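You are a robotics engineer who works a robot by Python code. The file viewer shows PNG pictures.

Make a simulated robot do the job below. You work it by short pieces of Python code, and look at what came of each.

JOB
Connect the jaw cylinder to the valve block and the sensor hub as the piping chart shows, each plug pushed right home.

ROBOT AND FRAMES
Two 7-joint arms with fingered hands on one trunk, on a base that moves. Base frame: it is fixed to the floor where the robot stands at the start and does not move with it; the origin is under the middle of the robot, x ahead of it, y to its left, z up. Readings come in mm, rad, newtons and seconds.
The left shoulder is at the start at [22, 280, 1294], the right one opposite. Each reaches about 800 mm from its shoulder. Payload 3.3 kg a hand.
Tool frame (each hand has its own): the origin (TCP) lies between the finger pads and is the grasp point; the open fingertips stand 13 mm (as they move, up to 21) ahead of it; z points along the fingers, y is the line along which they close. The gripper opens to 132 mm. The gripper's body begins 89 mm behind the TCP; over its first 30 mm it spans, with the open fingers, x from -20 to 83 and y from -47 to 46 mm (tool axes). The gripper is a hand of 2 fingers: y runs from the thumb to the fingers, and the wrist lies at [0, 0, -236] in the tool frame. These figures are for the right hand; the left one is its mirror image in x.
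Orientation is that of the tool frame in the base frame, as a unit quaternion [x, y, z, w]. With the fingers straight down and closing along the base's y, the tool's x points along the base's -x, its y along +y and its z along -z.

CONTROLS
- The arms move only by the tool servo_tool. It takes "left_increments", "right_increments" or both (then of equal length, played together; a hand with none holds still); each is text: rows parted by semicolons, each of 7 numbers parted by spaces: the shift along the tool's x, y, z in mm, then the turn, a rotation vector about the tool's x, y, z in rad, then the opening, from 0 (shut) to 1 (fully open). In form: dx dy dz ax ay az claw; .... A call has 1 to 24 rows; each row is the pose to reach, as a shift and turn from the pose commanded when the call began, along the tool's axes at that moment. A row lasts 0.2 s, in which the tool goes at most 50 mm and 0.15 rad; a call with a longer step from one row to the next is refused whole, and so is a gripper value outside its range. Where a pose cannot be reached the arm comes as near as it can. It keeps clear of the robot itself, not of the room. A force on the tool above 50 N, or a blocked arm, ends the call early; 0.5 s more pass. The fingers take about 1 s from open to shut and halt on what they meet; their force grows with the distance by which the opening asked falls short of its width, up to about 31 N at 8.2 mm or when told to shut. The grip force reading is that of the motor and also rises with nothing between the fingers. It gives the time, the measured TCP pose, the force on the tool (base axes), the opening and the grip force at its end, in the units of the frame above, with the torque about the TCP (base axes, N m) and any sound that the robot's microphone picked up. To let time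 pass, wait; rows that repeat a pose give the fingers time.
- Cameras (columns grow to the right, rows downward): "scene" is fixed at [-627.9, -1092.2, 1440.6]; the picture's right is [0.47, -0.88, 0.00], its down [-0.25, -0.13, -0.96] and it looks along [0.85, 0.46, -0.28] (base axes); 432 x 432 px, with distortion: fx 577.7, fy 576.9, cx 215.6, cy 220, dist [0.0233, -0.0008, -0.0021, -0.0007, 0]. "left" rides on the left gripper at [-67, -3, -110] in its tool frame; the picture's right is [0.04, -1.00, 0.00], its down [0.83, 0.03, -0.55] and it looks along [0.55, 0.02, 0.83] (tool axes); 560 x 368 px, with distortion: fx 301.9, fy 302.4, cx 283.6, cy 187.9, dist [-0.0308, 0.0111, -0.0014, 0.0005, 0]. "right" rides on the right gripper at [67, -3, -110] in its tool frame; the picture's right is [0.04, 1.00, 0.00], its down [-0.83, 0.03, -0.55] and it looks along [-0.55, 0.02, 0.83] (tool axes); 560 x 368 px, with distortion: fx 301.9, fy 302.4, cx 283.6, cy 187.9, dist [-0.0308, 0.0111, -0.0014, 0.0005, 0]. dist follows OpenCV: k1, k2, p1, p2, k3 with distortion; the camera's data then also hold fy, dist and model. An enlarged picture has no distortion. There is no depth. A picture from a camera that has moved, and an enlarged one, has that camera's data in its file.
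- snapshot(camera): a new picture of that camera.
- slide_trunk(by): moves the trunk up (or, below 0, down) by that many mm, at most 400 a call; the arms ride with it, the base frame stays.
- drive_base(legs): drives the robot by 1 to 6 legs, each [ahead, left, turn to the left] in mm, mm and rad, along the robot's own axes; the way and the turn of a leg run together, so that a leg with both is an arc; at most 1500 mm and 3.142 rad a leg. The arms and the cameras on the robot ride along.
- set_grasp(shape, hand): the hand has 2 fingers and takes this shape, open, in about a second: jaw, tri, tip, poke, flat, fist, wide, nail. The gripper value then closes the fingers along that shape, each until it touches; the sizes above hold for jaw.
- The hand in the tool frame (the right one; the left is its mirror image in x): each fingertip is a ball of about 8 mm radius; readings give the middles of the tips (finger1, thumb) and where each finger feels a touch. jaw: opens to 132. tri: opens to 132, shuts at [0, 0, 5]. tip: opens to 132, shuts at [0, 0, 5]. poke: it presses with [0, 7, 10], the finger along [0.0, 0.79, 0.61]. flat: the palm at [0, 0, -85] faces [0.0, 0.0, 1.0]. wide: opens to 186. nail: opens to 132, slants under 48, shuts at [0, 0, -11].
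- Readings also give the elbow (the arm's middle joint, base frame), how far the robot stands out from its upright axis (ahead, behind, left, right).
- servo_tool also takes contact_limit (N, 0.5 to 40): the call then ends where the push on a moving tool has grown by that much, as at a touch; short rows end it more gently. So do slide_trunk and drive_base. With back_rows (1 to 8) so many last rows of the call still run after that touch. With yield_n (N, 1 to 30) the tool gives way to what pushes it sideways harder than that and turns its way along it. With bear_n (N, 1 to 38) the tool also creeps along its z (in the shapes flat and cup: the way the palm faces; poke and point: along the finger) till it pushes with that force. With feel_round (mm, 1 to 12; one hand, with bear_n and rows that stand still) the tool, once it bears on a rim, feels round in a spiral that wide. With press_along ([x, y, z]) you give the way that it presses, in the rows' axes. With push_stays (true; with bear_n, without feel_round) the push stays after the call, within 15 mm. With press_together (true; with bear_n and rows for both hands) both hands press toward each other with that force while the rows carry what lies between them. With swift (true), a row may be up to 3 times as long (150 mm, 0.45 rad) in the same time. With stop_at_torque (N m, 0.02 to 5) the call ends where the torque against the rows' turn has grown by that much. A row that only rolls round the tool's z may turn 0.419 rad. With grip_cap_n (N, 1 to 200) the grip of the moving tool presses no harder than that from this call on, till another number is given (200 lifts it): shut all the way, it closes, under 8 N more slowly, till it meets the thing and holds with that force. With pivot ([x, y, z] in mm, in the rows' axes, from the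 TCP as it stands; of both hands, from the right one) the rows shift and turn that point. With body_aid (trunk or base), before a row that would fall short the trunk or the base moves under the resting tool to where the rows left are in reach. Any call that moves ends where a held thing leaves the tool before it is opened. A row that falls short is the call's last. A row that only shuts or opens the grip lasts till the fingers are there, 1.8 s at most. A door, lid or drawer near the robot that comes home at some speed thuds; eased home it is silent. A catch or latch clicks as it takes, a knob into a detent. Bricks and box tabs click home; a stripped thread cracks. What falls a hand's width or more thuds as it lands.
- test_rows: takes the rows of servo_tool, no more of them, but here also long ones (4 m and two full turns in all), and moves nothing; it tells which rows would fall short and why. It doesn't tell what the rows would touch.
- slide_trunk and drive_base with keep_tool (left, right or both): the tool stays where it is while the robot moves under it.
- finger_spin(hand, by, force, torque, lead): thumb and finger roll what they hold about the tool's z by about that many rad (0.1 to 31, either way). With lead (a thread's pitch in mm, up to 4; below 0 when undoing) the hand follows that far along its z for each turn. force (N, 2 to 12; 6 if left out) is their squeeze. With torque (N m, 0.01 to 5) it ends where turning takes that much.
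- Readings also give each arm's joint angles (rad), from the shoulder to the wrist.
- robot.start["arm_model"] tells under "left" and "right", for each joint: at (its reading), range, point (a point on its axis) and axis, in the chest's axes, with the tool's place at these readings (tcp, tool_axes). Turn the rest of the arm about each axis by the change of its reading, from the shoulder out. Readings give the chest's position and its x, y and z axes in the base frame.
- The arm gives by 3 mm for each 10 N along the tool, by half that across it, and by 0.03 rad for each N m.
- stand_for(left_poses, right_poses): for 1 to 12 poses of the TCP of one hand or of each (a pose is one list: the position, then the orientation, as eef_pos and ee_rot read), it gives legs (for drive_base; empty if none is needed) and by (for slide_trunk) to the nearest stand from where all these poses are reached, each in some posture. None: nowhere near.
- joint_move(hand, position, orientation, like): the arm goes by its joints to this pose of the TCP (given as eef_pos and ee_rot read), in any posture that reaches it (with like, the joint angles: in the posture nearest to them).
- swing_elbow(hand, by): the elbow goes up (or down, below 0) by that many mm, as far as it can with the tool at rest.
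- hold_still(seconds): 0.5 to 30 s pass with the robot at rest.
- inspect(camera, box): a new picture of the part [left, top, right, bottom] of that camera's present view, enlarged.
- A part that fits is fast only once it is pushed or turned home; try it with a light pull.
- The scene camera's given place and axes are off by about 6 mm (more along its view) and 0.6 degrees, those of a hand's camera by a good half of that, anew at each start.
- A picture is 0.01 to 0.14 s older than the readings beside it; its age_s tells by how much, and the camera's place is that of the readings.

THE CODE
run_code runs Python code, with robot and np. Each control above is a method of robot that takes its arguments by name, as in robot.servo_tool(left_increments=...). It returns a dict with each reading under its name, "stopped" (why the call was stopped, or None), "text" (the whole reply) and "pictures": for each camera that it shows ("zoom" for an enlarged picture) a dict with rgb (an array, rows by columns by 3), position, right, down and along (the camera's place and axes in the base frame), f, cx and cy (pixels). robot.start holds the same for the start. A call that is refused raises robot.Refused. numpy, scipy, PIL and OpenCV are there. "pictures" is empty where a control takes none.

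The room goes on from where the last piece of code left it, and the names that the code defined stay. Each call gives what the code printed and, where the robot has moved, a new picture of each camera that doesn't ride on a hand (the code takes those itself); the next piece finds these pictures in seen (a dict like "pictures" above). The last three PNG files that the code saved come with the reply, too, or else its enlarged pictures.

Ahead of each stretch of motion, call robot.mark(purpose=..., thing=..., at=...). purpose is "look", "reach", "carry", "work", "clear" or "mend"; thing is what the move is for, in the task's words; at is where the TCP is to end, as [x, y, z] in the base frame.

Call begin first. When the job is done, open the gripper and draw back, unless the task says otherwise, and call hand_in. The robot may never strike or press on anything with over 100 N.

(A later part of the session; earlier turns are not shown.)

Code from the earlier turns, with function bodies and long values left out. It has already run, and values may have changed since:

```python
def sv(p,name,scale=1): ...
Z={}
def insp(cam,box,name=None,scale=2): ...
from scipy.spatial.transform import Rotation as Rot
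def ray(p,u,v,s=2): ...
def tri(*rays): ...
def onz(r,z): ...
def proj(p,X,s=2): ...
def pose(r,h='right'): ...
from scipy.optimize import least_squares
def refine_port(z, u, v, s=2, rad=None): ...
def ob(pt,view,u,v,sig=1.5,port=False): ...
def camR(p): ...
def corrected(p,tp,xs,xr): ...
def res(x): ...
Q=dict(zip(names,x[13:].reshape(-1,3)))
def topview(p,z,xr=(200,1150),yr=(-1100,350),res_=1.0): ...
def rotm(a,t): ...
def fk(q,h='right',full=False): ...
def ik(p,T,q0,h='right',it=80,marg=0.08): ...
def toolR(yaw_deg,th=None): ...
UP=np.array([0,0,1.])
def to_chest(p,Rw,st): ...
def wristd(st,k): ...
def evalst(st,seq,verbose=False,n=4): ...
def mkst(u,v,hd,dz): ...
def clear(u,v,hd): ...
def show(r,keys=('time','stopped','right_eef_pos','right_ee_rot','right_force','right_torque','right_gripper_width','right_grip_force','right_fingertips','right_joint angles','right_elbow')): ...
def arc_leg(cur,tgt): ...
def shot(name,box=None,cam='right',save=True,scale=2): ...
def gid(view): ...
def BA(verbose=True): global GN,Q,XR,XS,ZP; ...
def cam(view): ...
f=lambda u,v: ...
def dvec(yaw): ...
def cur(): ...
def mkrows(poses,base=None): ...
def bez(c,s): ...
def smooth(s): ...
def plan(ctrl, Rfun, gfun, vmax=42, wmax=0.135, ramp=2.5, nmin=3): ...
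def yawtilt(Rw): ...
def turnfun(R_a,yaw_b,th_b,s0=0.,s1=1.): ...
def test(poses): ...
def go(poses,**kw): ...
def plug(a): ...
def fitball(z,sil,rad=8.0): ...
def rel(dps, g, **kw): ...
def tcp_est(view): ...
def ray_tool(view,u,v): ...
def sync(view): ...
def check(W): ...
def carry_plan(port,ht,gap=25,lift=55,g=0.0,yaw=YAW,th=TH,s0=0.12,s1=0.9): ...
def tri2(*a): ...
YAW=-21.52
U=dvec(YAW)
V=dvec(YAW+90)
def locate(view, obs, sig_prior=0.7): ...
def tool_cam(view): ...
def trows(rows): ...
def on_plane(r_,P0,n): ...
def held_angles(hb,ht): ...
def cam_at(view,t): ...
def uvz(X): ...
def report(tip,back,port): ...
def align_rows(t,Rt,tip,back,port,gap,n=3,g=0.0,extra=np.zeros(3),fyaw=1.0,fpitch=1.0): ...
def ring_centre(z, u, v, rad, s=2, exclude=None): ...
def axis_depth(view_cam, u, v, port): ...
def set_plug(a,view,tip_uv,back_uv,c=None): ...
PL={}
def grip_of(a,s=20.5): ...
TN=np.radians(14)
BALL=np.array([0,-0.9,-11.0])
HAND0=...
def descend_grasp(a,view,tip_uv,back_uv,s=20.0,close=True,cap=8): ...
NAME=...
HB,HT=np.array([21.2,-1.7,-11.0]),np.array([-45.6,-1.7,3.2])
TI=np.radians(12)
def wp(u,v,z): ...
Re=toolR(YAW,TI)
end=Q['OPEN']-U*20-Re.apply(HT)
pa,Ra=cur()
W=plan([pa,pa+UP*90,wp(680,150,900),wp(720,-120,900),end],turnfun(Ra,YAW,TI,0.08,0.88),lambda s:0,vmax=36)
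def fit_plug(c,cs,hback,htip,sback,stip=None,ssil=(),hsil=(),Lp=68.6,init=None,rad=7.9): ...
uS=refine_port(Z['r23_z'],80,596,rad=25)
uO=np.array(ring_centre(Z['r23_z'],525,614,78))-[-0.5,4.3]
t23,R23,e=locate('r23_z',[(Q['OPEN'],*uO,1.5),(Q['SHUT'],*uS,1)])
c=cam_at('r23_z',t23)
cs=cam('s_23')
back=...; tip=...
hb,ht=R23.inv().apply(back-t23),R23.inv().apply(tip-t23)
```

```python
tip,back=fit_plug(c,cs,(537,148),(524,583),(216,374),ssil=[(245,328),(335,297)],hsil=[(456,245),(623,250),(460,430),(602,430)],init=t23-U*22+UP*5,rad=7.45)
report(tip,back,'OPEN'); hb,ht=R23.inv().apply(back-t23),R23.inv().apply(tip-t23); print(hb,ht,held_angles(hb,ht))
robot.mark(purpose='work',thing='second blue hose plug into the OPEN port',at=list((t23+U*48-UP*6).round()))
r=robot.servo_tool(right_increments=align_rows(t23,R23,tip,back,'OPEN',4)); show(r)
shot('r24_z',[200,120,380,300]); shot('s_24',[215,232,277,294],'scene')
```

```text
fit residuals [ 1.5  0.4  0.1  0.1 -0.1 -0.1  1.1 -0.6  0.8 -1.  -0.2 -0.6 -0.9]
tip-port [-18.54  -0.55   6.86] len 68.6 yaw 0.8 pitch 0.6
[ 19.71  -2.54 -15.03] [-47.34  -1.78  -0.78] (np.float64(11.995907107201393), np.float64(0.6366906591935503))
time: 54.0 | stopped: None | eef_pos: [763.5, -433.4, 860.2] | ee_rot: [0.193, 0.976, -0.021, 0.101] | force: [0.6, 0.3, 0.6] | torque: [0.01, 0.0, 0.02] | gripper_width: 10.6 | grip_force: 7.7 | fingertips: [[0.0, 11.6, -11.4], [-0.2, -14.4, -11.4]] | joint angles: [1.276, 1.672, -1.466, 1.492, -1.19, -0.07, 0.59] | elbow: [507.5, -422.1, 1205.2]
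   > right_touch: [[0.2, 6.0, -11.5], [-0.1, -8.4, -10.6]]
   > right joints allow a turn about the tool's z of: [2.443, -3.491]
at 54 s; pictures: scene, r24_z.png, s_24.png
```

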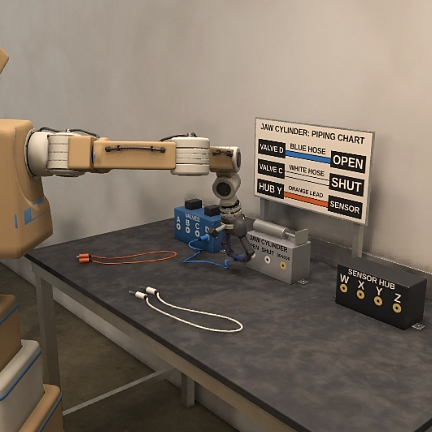

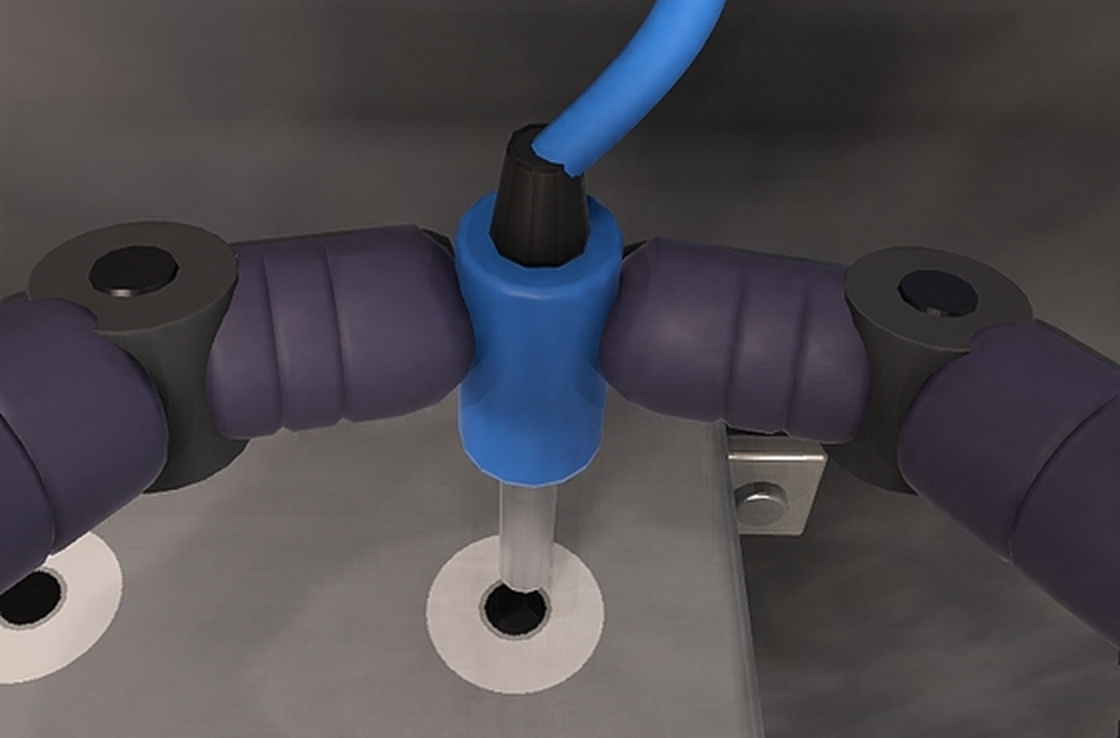

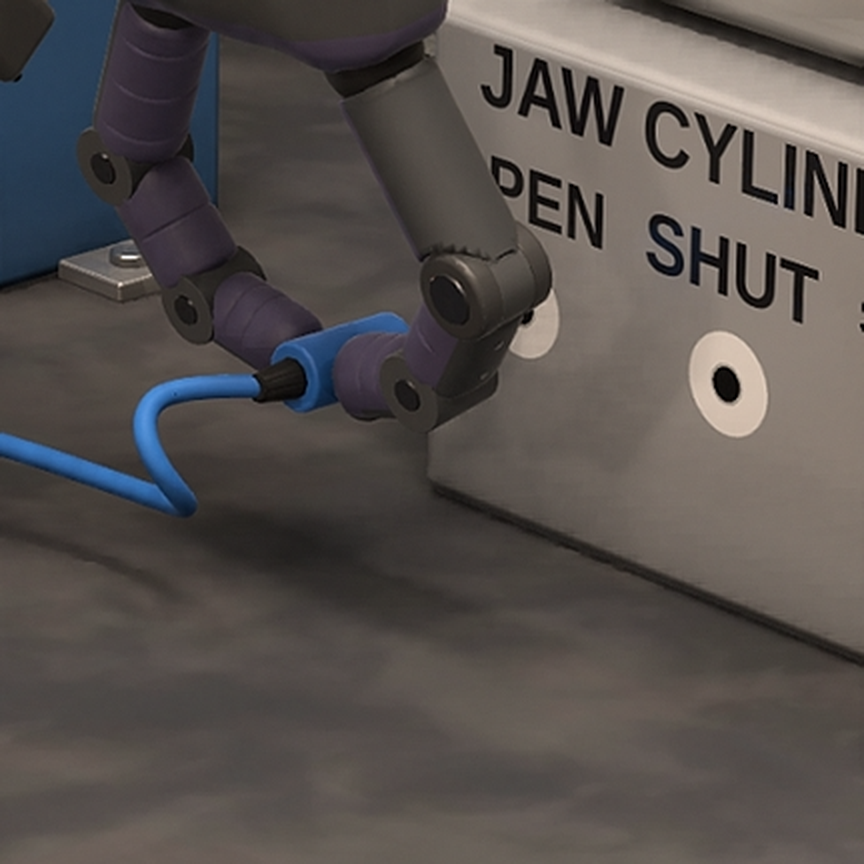

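```python
uO=np.array(ring_centre(Z['r24_z'],515,613,85))-[-0.3,4.5]; print(uO)
t24,R24,e=locate('r24_z',[(Q['OPEN'],*uO,1.5)]); print(t24,e,tcp_est('r24_z')[0])
report(t24+R24.apply(ht),t24+R24.apply(hb),'OPEN')
c=cam_at('r24_z',t24); cs=cam('s_24')
tip,back=fit_plug(c,cs,(538,148),(525,583),(258,387),ssil=[(290,342),(380,313)],hsil=[(456,245),(623,250),(460,430),(602,430)],init=t24-U*22+UP*5,rad=7.45)
report(tip,back,'OPEN')
off=(uvz(tip-Q['OPEN'])+uvz(t24+R24.apply(ht)-Q['OPEN']))/2; print(off)
def slide_in(off,depth,lim=2.5):
    corr=-V*off[1]-UP*off[2]; gap=-off[0]; ds=[max(gap-2.5,0.3)]
    while ds[-1]<gap+depth-0.5: ds.append(min(ds[-1]+4,gap+depth))
    return rel([corr+U*s for s in ds],0.0,contact_limit=lim)
if np.hypot(off[1],off[2])<2: r=slide_in(off,10)
shot('r25_z',[200,120,380,300]); shot('s_25',[215,232,277,294],'scene')
```

```text
[515.01 608.33]
[ 765.23 -432.59  859.88] [ 0.3   1.24 -0.3   0.34 -0.08] [ 766.55 -433.53  859.98]
tip-port [-5.46  0.55 -0.37] len 68.6 yaw -0.2 pitch -0.2
fit residuals [ 1.3  0.6 -0.2 -0.   0.  -0.3  1.4 -0.8  0.4 -0.5  0.4 -0.1 -0.5]
tip-port [-4.69  1.   -0.84] len 68.6 yaw 0.0 pitch 0.0
[-5.08  0.77 -0.6 ]
time: 55.1 | stopped: None | eef_pos: [779.0, -438.3, 860.7] | ee_rot: [0.193, 0.976, -0.02, 0.101] | force: [0.4, -0.6, -0.2] | torque: [0.0, -0.01, -0.02] | gripper_width: 10.6 | grip_force: 8.2 | fingertips: [[0.0, 11.6, -11.4], [-0.2, -14.4, -11.4]] | joint angles: [1.279, 1.625, -1.445, 1.395, -1.21, -0.059, 0.539] | elbow: [524.1, -420.0, 1198.2]
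   > right_touch: [[-0.4, 5.1, -10.8], [0.0, -8.7, -10.5]]
   > right joints allow a turn about the tool's z of: [2.443, -3.491]
at 55 s; pictures: scene, r25_z.png, s_25.png
```

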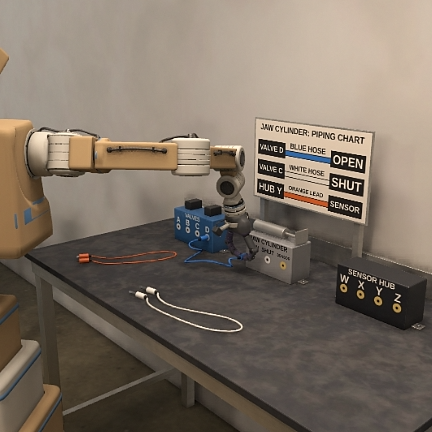

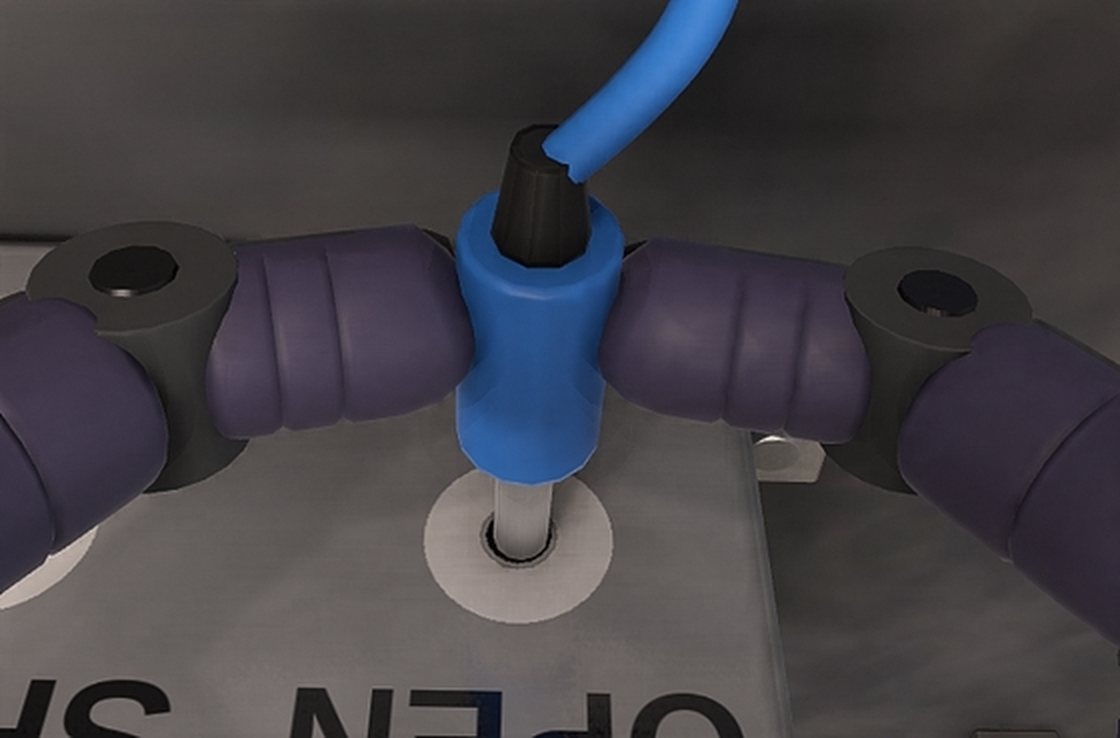

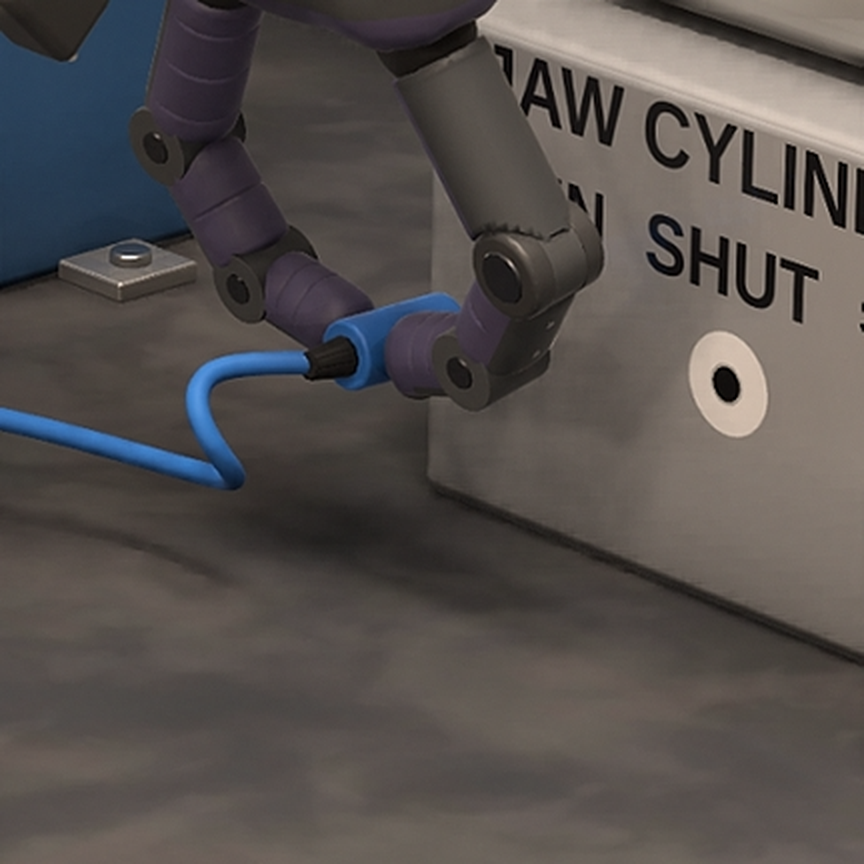

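```python
r=robot.servo_tool(right_increments='0 0 0 0 0 0 0',grip_cap_n=200); show(r)
shot('r26a_z',[200,120,380,300])
r=rel([U*s-V*0.6 for s in (3,7,12)],0.0,contact_limit=14)
shot('r26_z',[200,120,380,300]); shot('s_26',[215,232,277,294],'scene')
```

```text
time: 55.8 | stopped: None | eef_pos: [778.8, -438.4, 860.6] | ee_rot: [0.193, 0.976, -0.021, 0.101] | force: [-0.2, 0.0, -0.9] | torque: [-0.01, -0.04, 0.02] | gripper_width: 8.4 | grip_force: 31.1 | fingertips: [[0.0, 11.2, -12.0], [-0.8, -12.7, -12.3]] | joint angles: [1.279, 1.627, -1.445, 1.396, -1.208, -0.061, 0.541] | elbow: [520.3, -420.0, 1198.3]
   > right_mean force: [-0.05, -0.18, -0.16]
   > right_touch: [[-0.8, 5.8, -9.2], [-0.4, -8.4, -11.1]]
   > right joints allow a turn about the tool's z of: [2.443, -3.491]
time: 56.9 | stopped: None | eef_pos: [788.0, -441.9, 860.6] | ee_rot: [0.191, 0.976, -0.022, 0.098] | force: [-5.3, 3.8, -1.2] | torque: [-0.03, -0.07, 0.06] | gripper_width: 7.6 | grip_force: 30.7 | fingertips: [[-0.2, 10.7, -11.1], [-0.8, -12.7, -12.3]] | joint angles: [1.281, 1.588, -1.435, 1.312, -1.222, -0.049, 0.49] | elbow: [530.0, -413.5, 1194.9]
   > right_touch: [[-1.5, 6.1, -10.0], [-0.1, -7.8, -11.0]]
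   > right joints allow a turn about the tool's z of: [2.443, -3.491]
at 57 s; pictures: scene, r26a_z.png, r26_z.png, s_26.png
```

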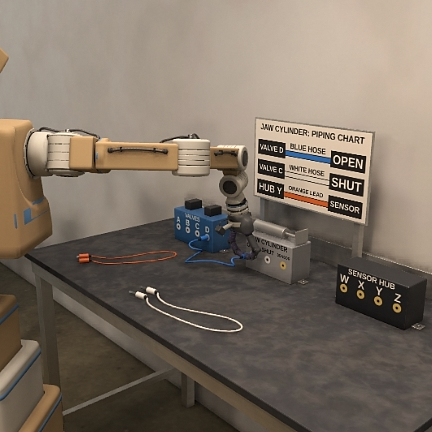

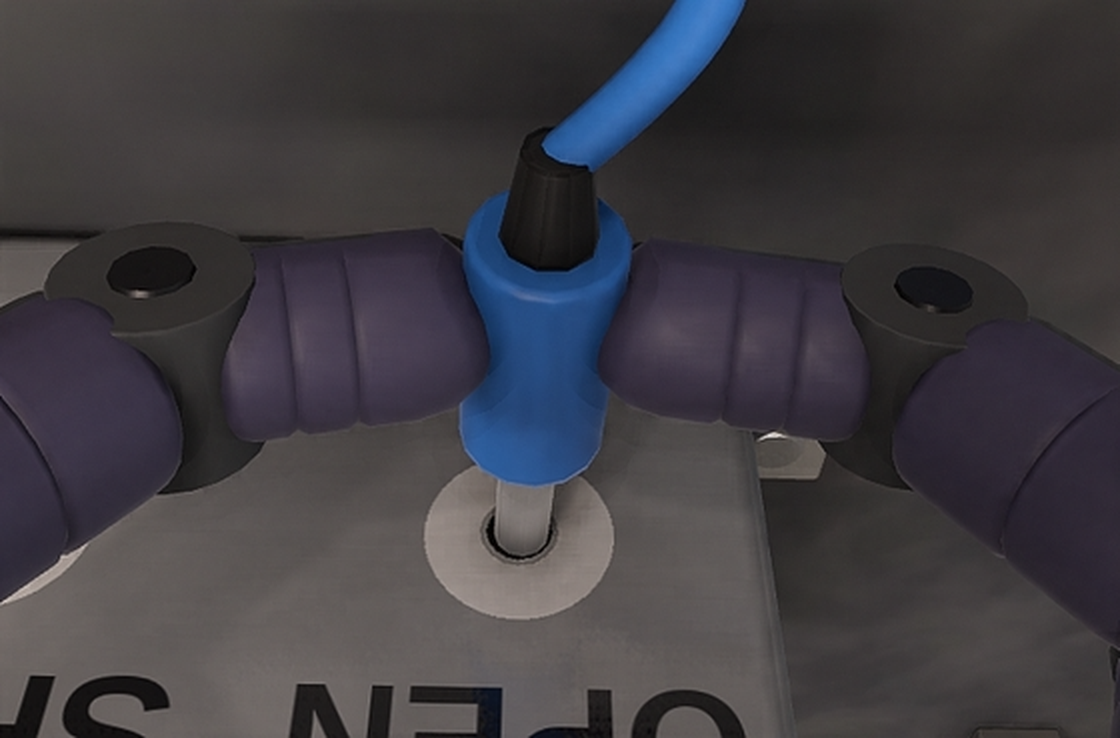

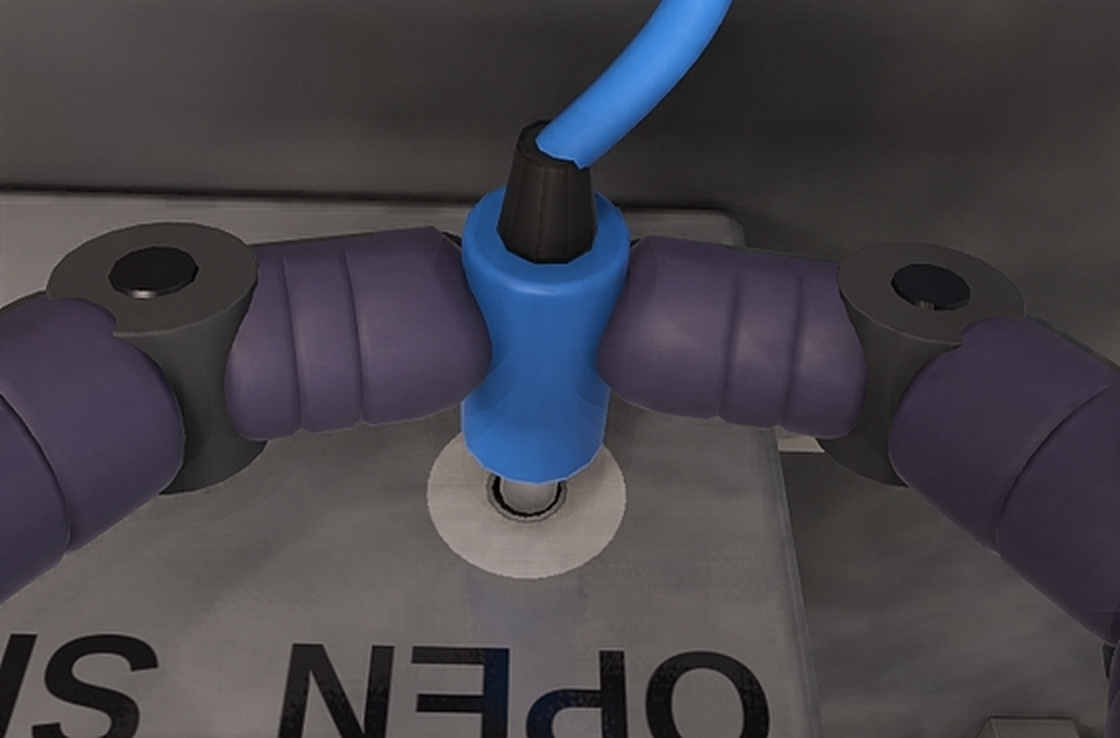

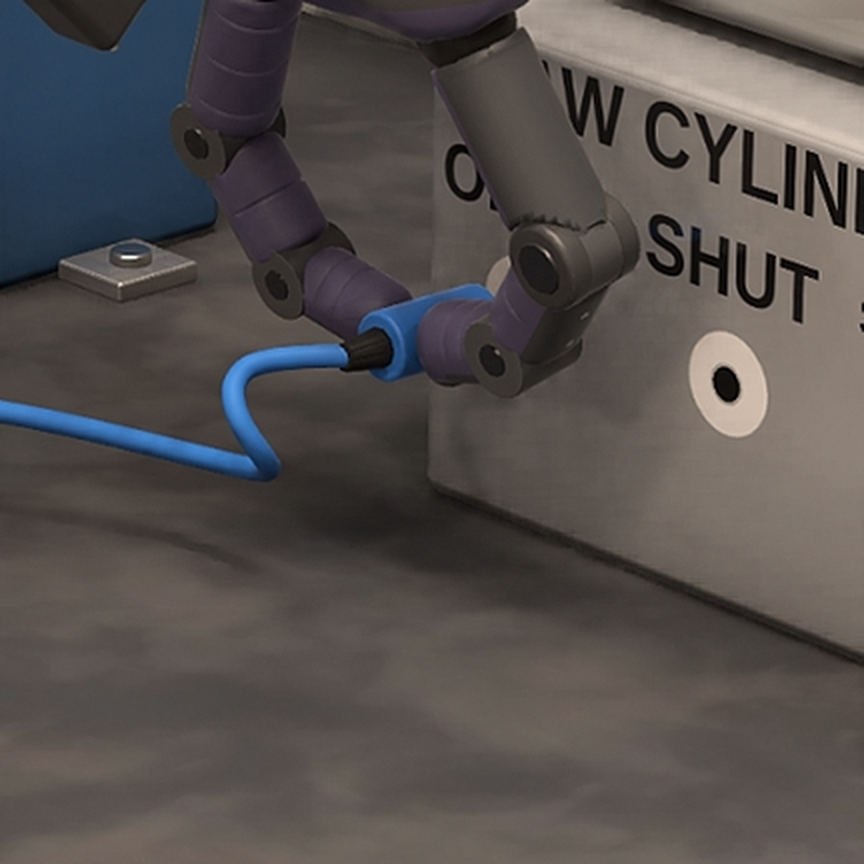

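```python
dp=axis_depth(cam('s_26'),346,357,'OPEN'); print(dp)
rem=-dp[0]-38.3
r=rel([U*s for s in np.linspace(0,rem+3,5)[1:]],0.0,contact_limit=12)
shot('r27_z',[200,120,380,300]); shot('s_27',[215,232,277,294],'scene')
```

```text
(np.float64(-49.26531350444875), array([-49.27,   0.29,   0.57]))
time: 58.0 | stopped: None | eef_pos: [797.6, -447.5, 860.4] | ee_rot: [0.192, 0.976, -0.022, 0.098] | force: [-12.1, 4.9, -1.5] | torque: [-0.01, -0.08, 0.05] | gripper_width: 7.7 | grip_force: 31.6 | fingertips: [[-0.2, 10.7, -11.1], [-0.8, -12.7, -12.3]] | joint angles: [1.288, 1.534, -1.422, 1.204, -1.239, -0.044, 0.436] | elbow: [544.2, -407.3, 1194.1]
   > right_touch: [[-0.4, 7.4, -9.3], [-0.2, -8.3, -10.5]]
   > right joints allow a turn about the tool's z of: [2.443, -3.316]
   > heard: snap
at 58 s; pictures: scene, r27_z.png, s_27.png
```

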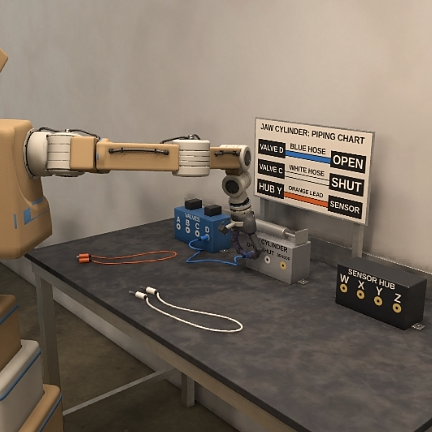

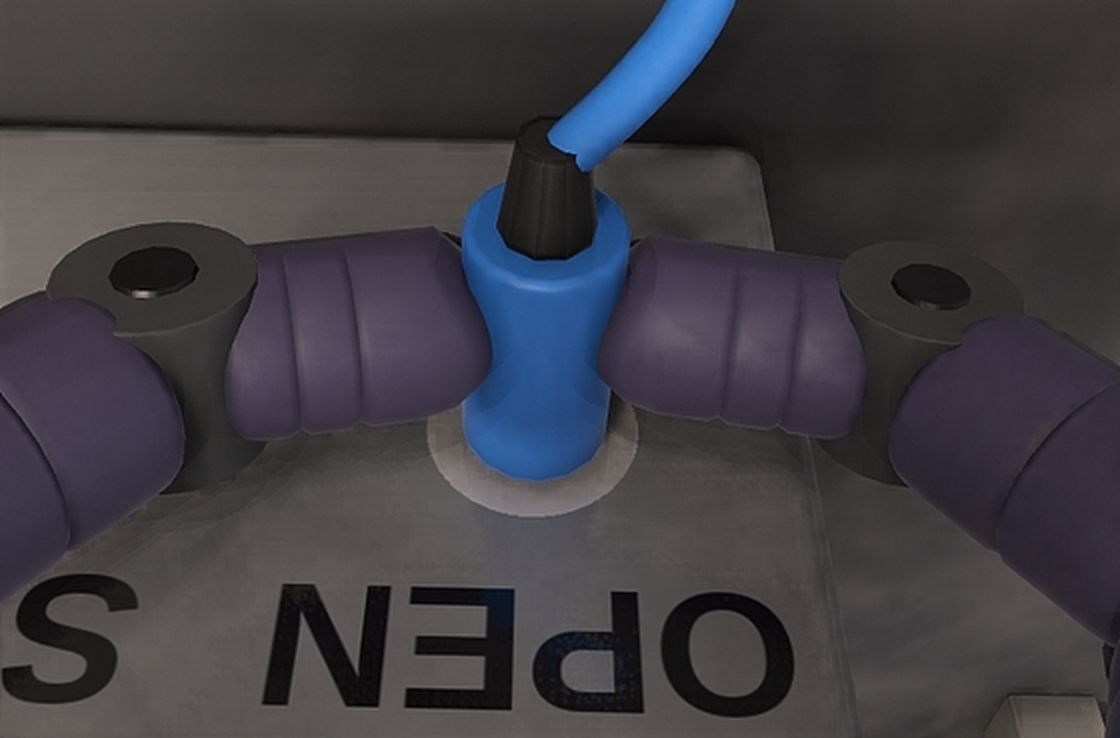

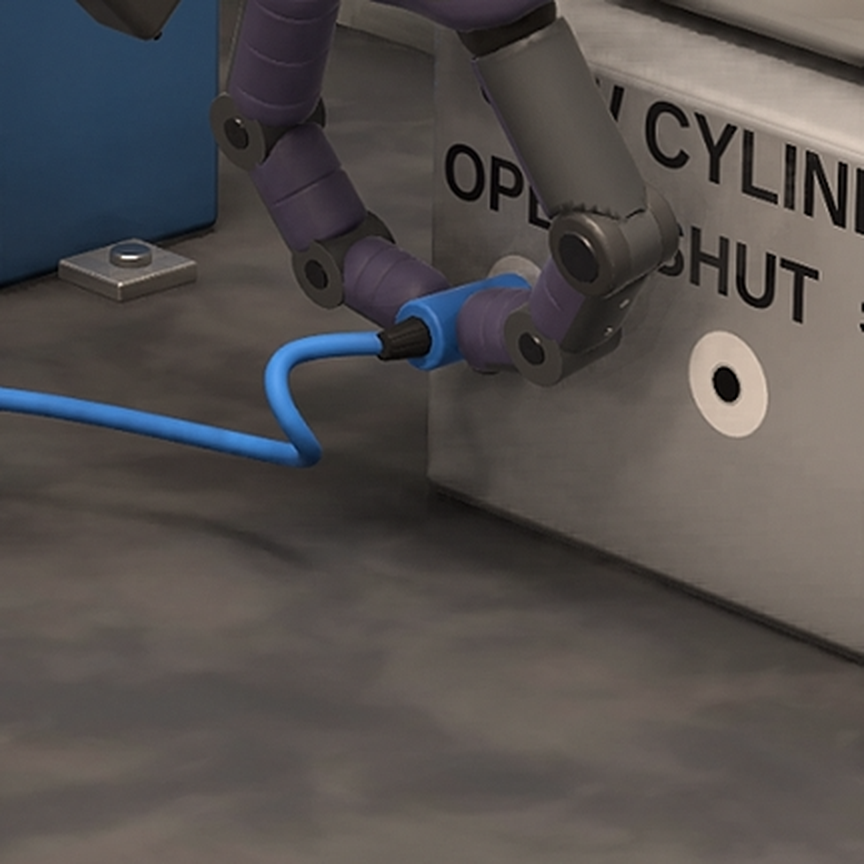

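```python
print(axis_depth(cam('s_27'),383,345,'OPEN'))
r=rel([-U*s for s in (3,6,7.5)],0.0); print('pull',np.array(r['right_force'])@U)
shot('s_28',[215,232,277,294],'scene'); shot('s_28w',[115,260,187,332],'scene'); shot('s_28b',[70,190,300,350],'scene')
```

```text
(np.float64(-38.82969422412229), array([-38.83,   0.35,   0.68]))
time: 58.8 | stopped: None | eef_pos: [797.1, -446.3, 860.9] | ee_rot: [0.192, 0.976, -0.023, 0.102] | force: [3.1, -3.8, 0.3] | torque: [0.1, 0.03, 0.02] | gripper_width: 7.6 | grip_force: 31.2 | fingertips: [[-0.2, 10.7, -11.1], [-0.8, -12.7, -12.3]] | joint angles: [1.281, 1.559, -1.421, 1.25, -1.225, -0.049, 0.461] | elbow: [539.1, -408.0, 1192.7]
   > right_touch: [[-1.4, 6.4, -9.2], [0.0, -7.9, -11.0]]
   > right joints allow a turn about the tool's z of: [2.443, -3.316]
pull 4.277836421814993
at 59 s; pictures: scene, s_28.png, s_28w.png, s_28b.png
```

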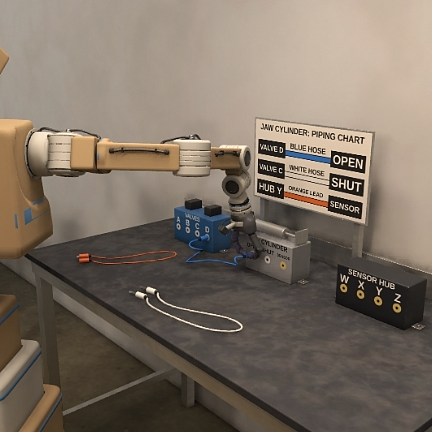

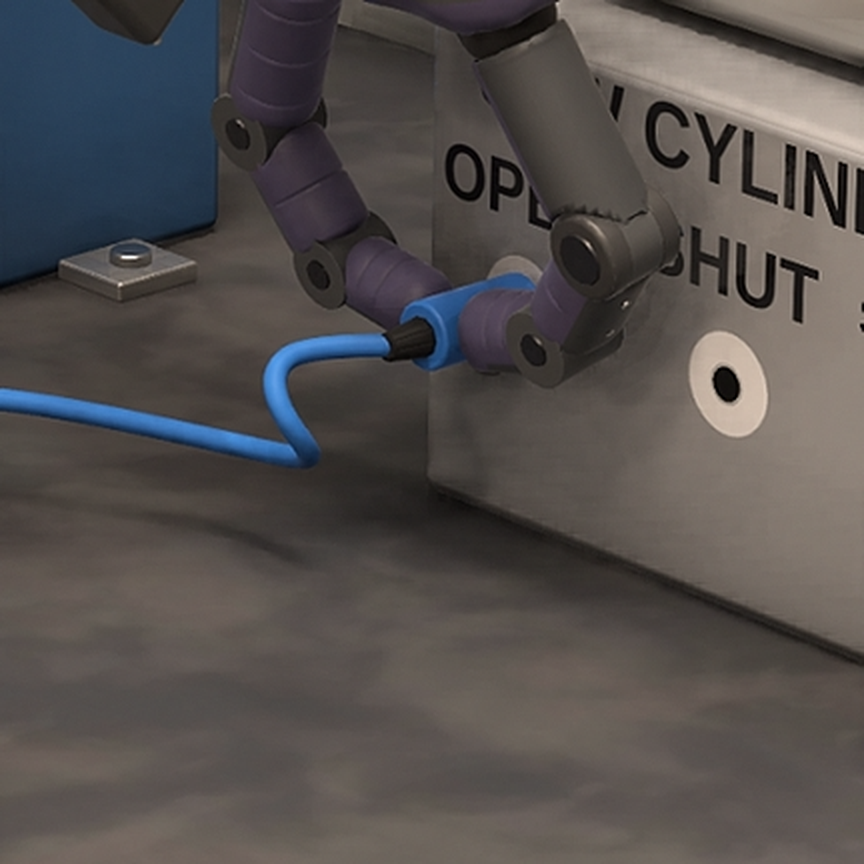

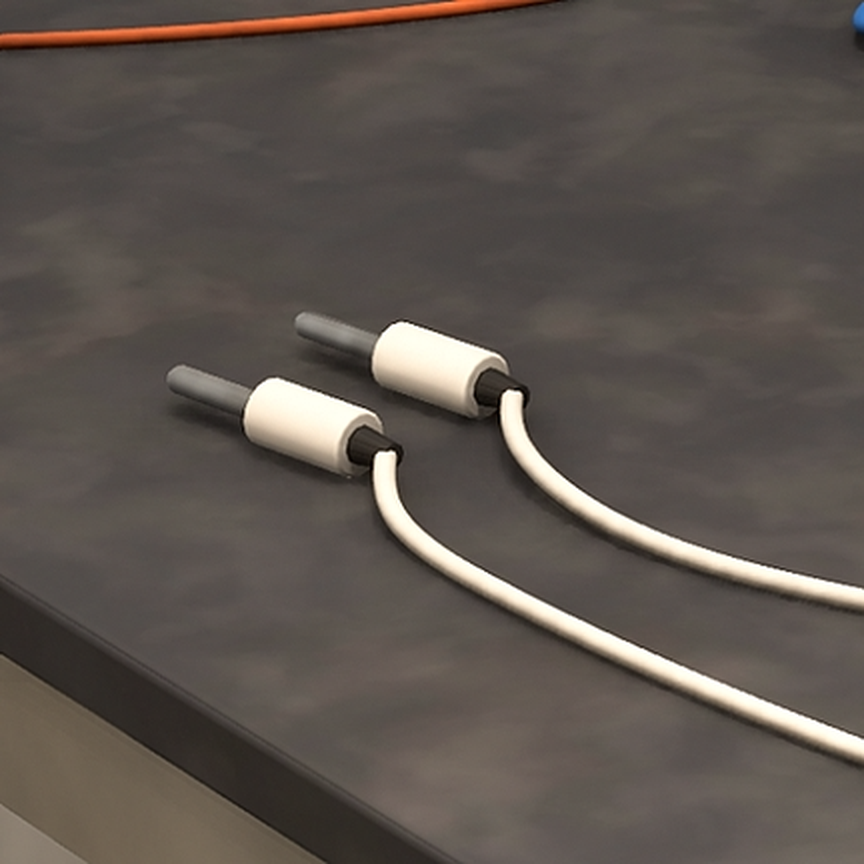

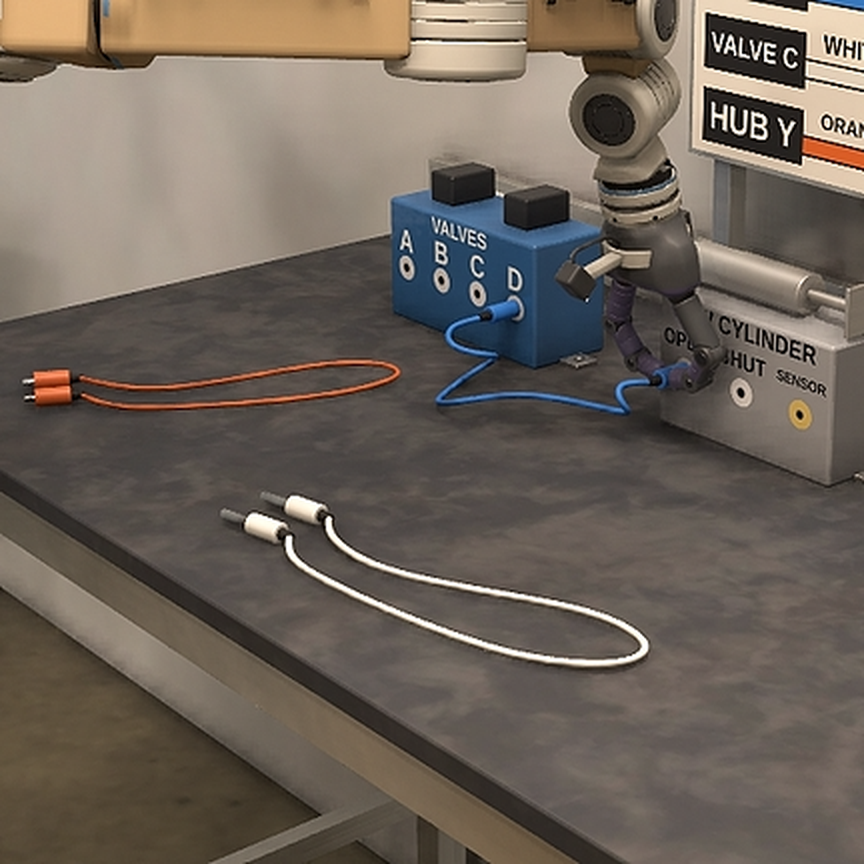

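```python
for a in ('w1','w2'): PL[a]=(Q[a+'tip'].copy(),Q[a+'back'].copy())
ct=tool_cam('r21_z')
for uv in [(65,430),(1027,467)]: print('distal joint',on_plane(ray(ct,*uv),np.array([12.,0,0]),np.array([1.,0,0])))
gp2,gy2=grip_of('w2',20); gp1,gy1=grip_of('w1',20); Rg=toolR(gy2,TN); ty=Rg.apply([0,1,0]); print(uvz(gp2),uvz(gp1),gy2,(gp1-gp2)@ty)
def tpose(lbl,lst):
    t=robot.test_rows(right_increments=mkrows([(p,Rw,0.2) for p,Rw in lst])); print(lbl,'->',t['text'].replace('\n',' || '))
g2=gp2-Rg.apply(BALL)
via=(wp(750,-110,900),toolR(30,TN))
tpose('w2',[via,(g2-ty*27+UP*60,Rg),(g2-ty*27+UP*18,Rg),(g2+UP*18,Rg),(g2,Rg)])
g1_=gp1+ty*25-Rg.apply(BALL)
tpose('w1 swept',[via,(g1_+UP*50,Rg),(g1_+UP*26,Rg),(g1_,Rg)])
g1_=gp1-Rg.apply(BALL)
tpose('w1',[via,(g1_+UP*50,Rg),(g1_+UP*26,Rg),(g1_,Rg)])
Re=toolR(YAW,TI)
for k in ('SHUT','SENSOR','C'): tpose(k,[(Q[k]+U*(33 if k!='SENSOR' else 13)-Re.apply(HT if k!='SENSOR' else HT+[20,0,-4.3]),Re)])
```

```text
distal joint [ 12.   -39.94 -22.67]
distal joint [ 12.    37.31 -23.28]
[604.48 -77.18 828.68] [565.92 -84.98 828.7 ] 80.84169095513487 39.339290507307425
w2 -> every row is in reach || right fingertips at the last pose, as now bent (base frame): [[521.0, -292.0, 829.0], [545.0, -296.0, 830.0]]
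w1 swept -> right hand would fall short: row 2 (row 2: joint 4 at its end (1 is at the shoulder); short by 23.0 mm and 0.087 rad; another posture of the arm reaches the last pose; with body_aid the robot looks for a place from which the rows are in reach) || right fingertips at the last pose, as now bent (base frame): [[458.0, -281.0, 829.0], [481.0, -285.0, 830.0]]
w1 -> every row is in reach || right fingertips at the last pose, as now bent (base frame): [[482.0, -285.0, 829.0], [506.0, -289.0, 830.0]]
SHUT -> every row is in reach || right fingertips at the last pose, as now bent (base frame): [[780.0, -493.0, 875.0], [771.0, -516.0, 875.0]]
SENSOR -> every row is in reach || right fingertips at the last pose, as now bent (base frame): [[758.0, -550.0, 874.0], [749.0, -572.0, 875.0]]
C -> every row is in reach || right fingertips at the last pose, as now bent (base frame): [[896.0, -200.0, 876.0], [887.0, -222.0, 877.0]]
at 59 s; pictures: scene
```

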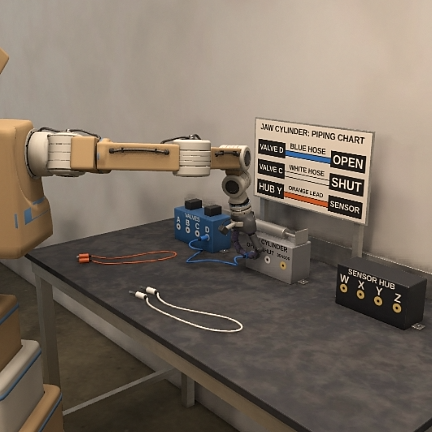

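```python
def toolRR(yaw,th,roll): return Rot.from_rotvec(dvec(yaw)*roll)*toolR(yaw,th)
def decomp(Rw):
    y0,t0=yawtilt(Rw); s=least_squares(lambda x:(toolRR(*x).inv()*Rw).as_rotvec(),[y0,t0,0],x_scale=[57,1,1]); return s.x
def turn3(Ra,b,s0=0.,s1=1.):
    a=decomp(Ra); b=np.array(b,float)
    return lambda s: toolRR(*(a+(b-a)*np.clip((s-s0)/(s1-s0),0,1)))
GO=21/132; RO=np.radians(8)
Rg=toolRR(gy2,TN,RO); pre=gp2-Rg.apply(BALL)+UP*27
pa,Ra=sync('r27_z'); pa=pa-U*2
W=plan([pa,pa+UP*70-U*10,pa+UP*50-U*130,pre+UP*60+U*20,pre],turn3(Ra,(gy2,TN,RO),0.14,0.92),lambda s:GO); HANDPTS=HAND0; check(W[1:]); t=test(W)
if 'every row' in t['text']:
    robot.mark(purpose='clear',thing='blue hose plug in the OPEN port',at=list((pa+UP*30-U*15).round()))
    r=robot.servo_tool(right_increments=trows([[0,0,0,0,0,0,GO]])); show(r)
    robot.mark(purpose='reach',thing='white hose plug',at=list(pre.round()))
    r=robot.servo_tool(right_increments=mkrows(W,(pa,Ra))); show(r); print(pre)
    shot('r29_z',[190,70,420,260]); shot('s_29',[115,250,187,322],'scene'); shot('s_29b',[215,232,277,294],'scene')
```

```text
nearest to the faces 28.7 camera over table 87.1
17 rows: every row is in reach
right fingertips at the last pose, as now bent (base frame): [[521.0, -292.0, 858.0], [545.0, -296.0, 855.0]]
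time: 60.4 | stopped: None | eef_pos: [797.5, -447.1, 860.8] | ee_rot: [0.193, 0.976, -0.022, 0.101] | force: [-0.2, -0.3, -0.1] | torque: [-0.02, -0.01, -0.03] | gripper_width: 22.6 | grip_force: 0.0 | fingertips: [[0.2, 19.1, -10.7], [-0.5, -19.6, -11.0]] | joint angles: [1.281, 1.555, -1.421, 1.244, -1.227, -0.047, 0.457] | elbow: [537.3, -408.3, 1195.1]
   > right_mean force: [0.81, -0.86, 0.42]
   > right joints allow a turn about the tool's z of: [2.443, -3.316]
time: 65.0 | stopped: None | eef_pos: [531.0, -291.2, 844.1] | ee_rot: [-0.637, 0.758, 0.129, 0.051] | force: [-0.7, 0.6, -0.1] | torque: [0.0, 0.0, -0.03] | gripper_width: 22.6 | grip_force: 0.0 | fingertips: [[0.2, 19.1, -10.7], [-0.3, -18.1, -12.0]] | joint angles: [1.203, 2.087, -1.724, 2.286, -1.011, 0.108, -0.883] | elbow: [397.4, -442.8, 1237.7]
   > right joints allow a turn about the tool's z of: [3.84, -2.094]
[ 532.11 -290.54  845.23]
at 65 s; pictures: scene, r29_z.png, s_29.png, s_29b.png
```

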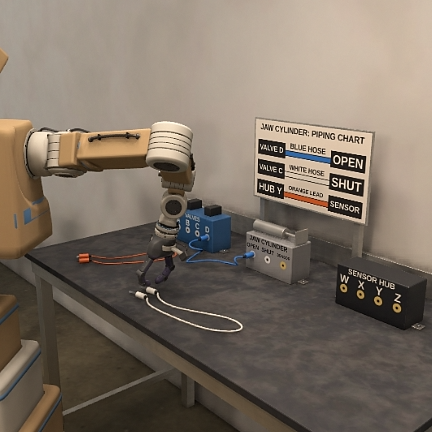

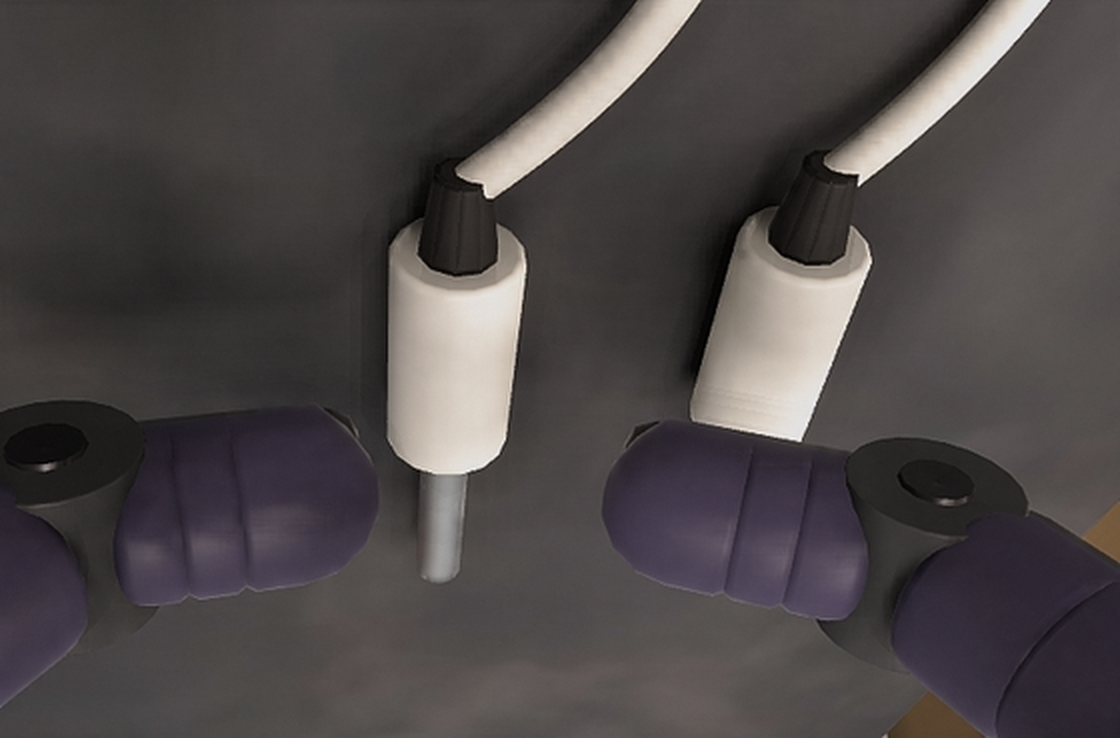

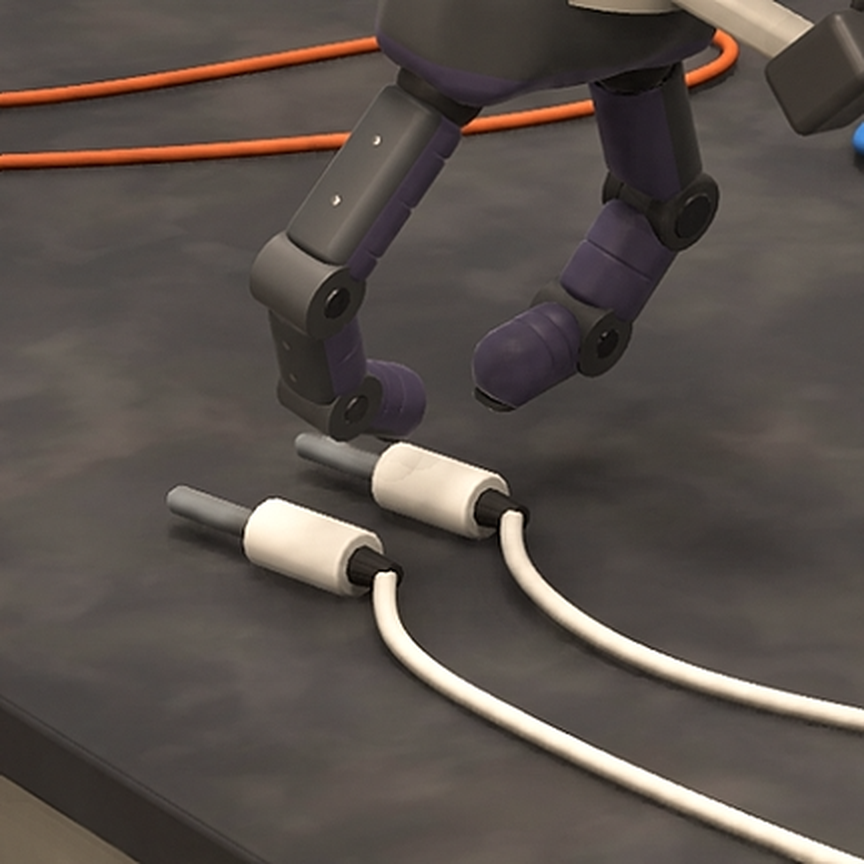

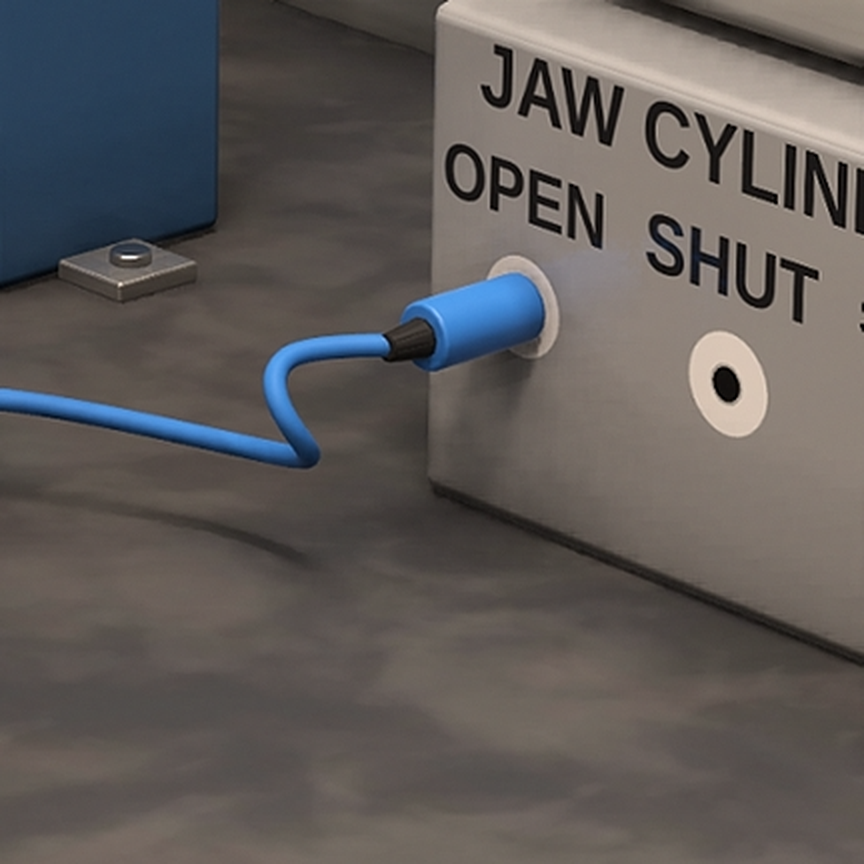

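```python
def descend(a,view,tip_uv,back_uv,mid_uv,roll,s=20.0,lim=3.0):
    ps,Rs=sync(view); set_plug(a,view,tip_uv,back_uv,cam_at(view,ps))
    ymid=on_plane(ray(tool_cam(view),*mid_uv),np.zeros(3),np.array([1.,0,0])); print('mid of tips',ymid)
    gp,gy=grip_of(a,s); Rg=toolRR(gy,TN,roll); hh0=1.0+18.5*abs(np.sin(roll))
    tgt=gp-Rg.apply([0,ymid[1],-11.0])+UP*hh0
    print('shift',Rs.inv().apply(tgt-ps),'turn',round(gy-decomp(Rs)[0],1))
    h=ps[2]-tgt[2]; W=[]
    for k,hh in enumerate([h-5,h-10,h-15,h-20,h-25]):
        if hh>3.5: W.append((tgt+UP*hh+((ps-tgt)*[1,1,0])*max(0,0.4-0.5*k),Rg,GO))
    W+=[(tgt+UP*hh,Rg,GO) for hh in (2.0,-0.5,-3.0,-5)]
    robot.mark(purpose='reach',thing=NAME[a],at=list(tgt.round()))
    r=robot.servo_tool(right_increments=mkrows(W,(ps,Rs)),contact_limit=lim); show(r); print('planned',tgt)
    return r
r=descend('w2','r29_z',(440,573),(460,176),(490.5,500),RO)
shot('r30_z',[190,110,420,280]); shot('s_30',[115,250,187,322],'scene')
```

```text
w2 (array([ 541.98, -247.93,  828.68]), array([ 530.79, -314.04,  828.68])) 67.1 80.4
mid of tips [  0.    -0.58 -12.11]
shift [ 5.41 -3.69 20.72] turn -0.6
time: 66.9 | stopped: stopped in row 7 (right hand): the force on the tool changed by as much as was asked; the commanded pose now lies on the row's line, as far along as the tool got | eef_pos: [530.6, -292.0, 821.3] | ee_rot: [-0.631, 0.763, 0.131, 0.047] | force: [0.8, -1.1, 2.1] | torque: [0.03, 0.08, 0.03] | gripper_width: 21.0 | grip_force: 0.0 | fingertips: [[0.5, 17.5, -11.2], [-0.3, -18.1, -12.0]] | joint angles: [1.223, 2.035, -1.826, 2.234, -0.955, 0.065, -0.895] | elbow: [411.4, -439.4, 1232.0]
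   > right_touch: [[2.4, 40.1, -8.9], -]
   > right joints allow a turn about the tool's z of: [3.84, -2.094]
   > stopped in row 7 (right hand): the force on the tool changed by as much as was asked; the commanded pose now lies on the row's line, as far along as the tool got
planned [ 532.48 -291.72  821.77]
at 67 s; pictures: scene, r30_z.png, s_30.png
```

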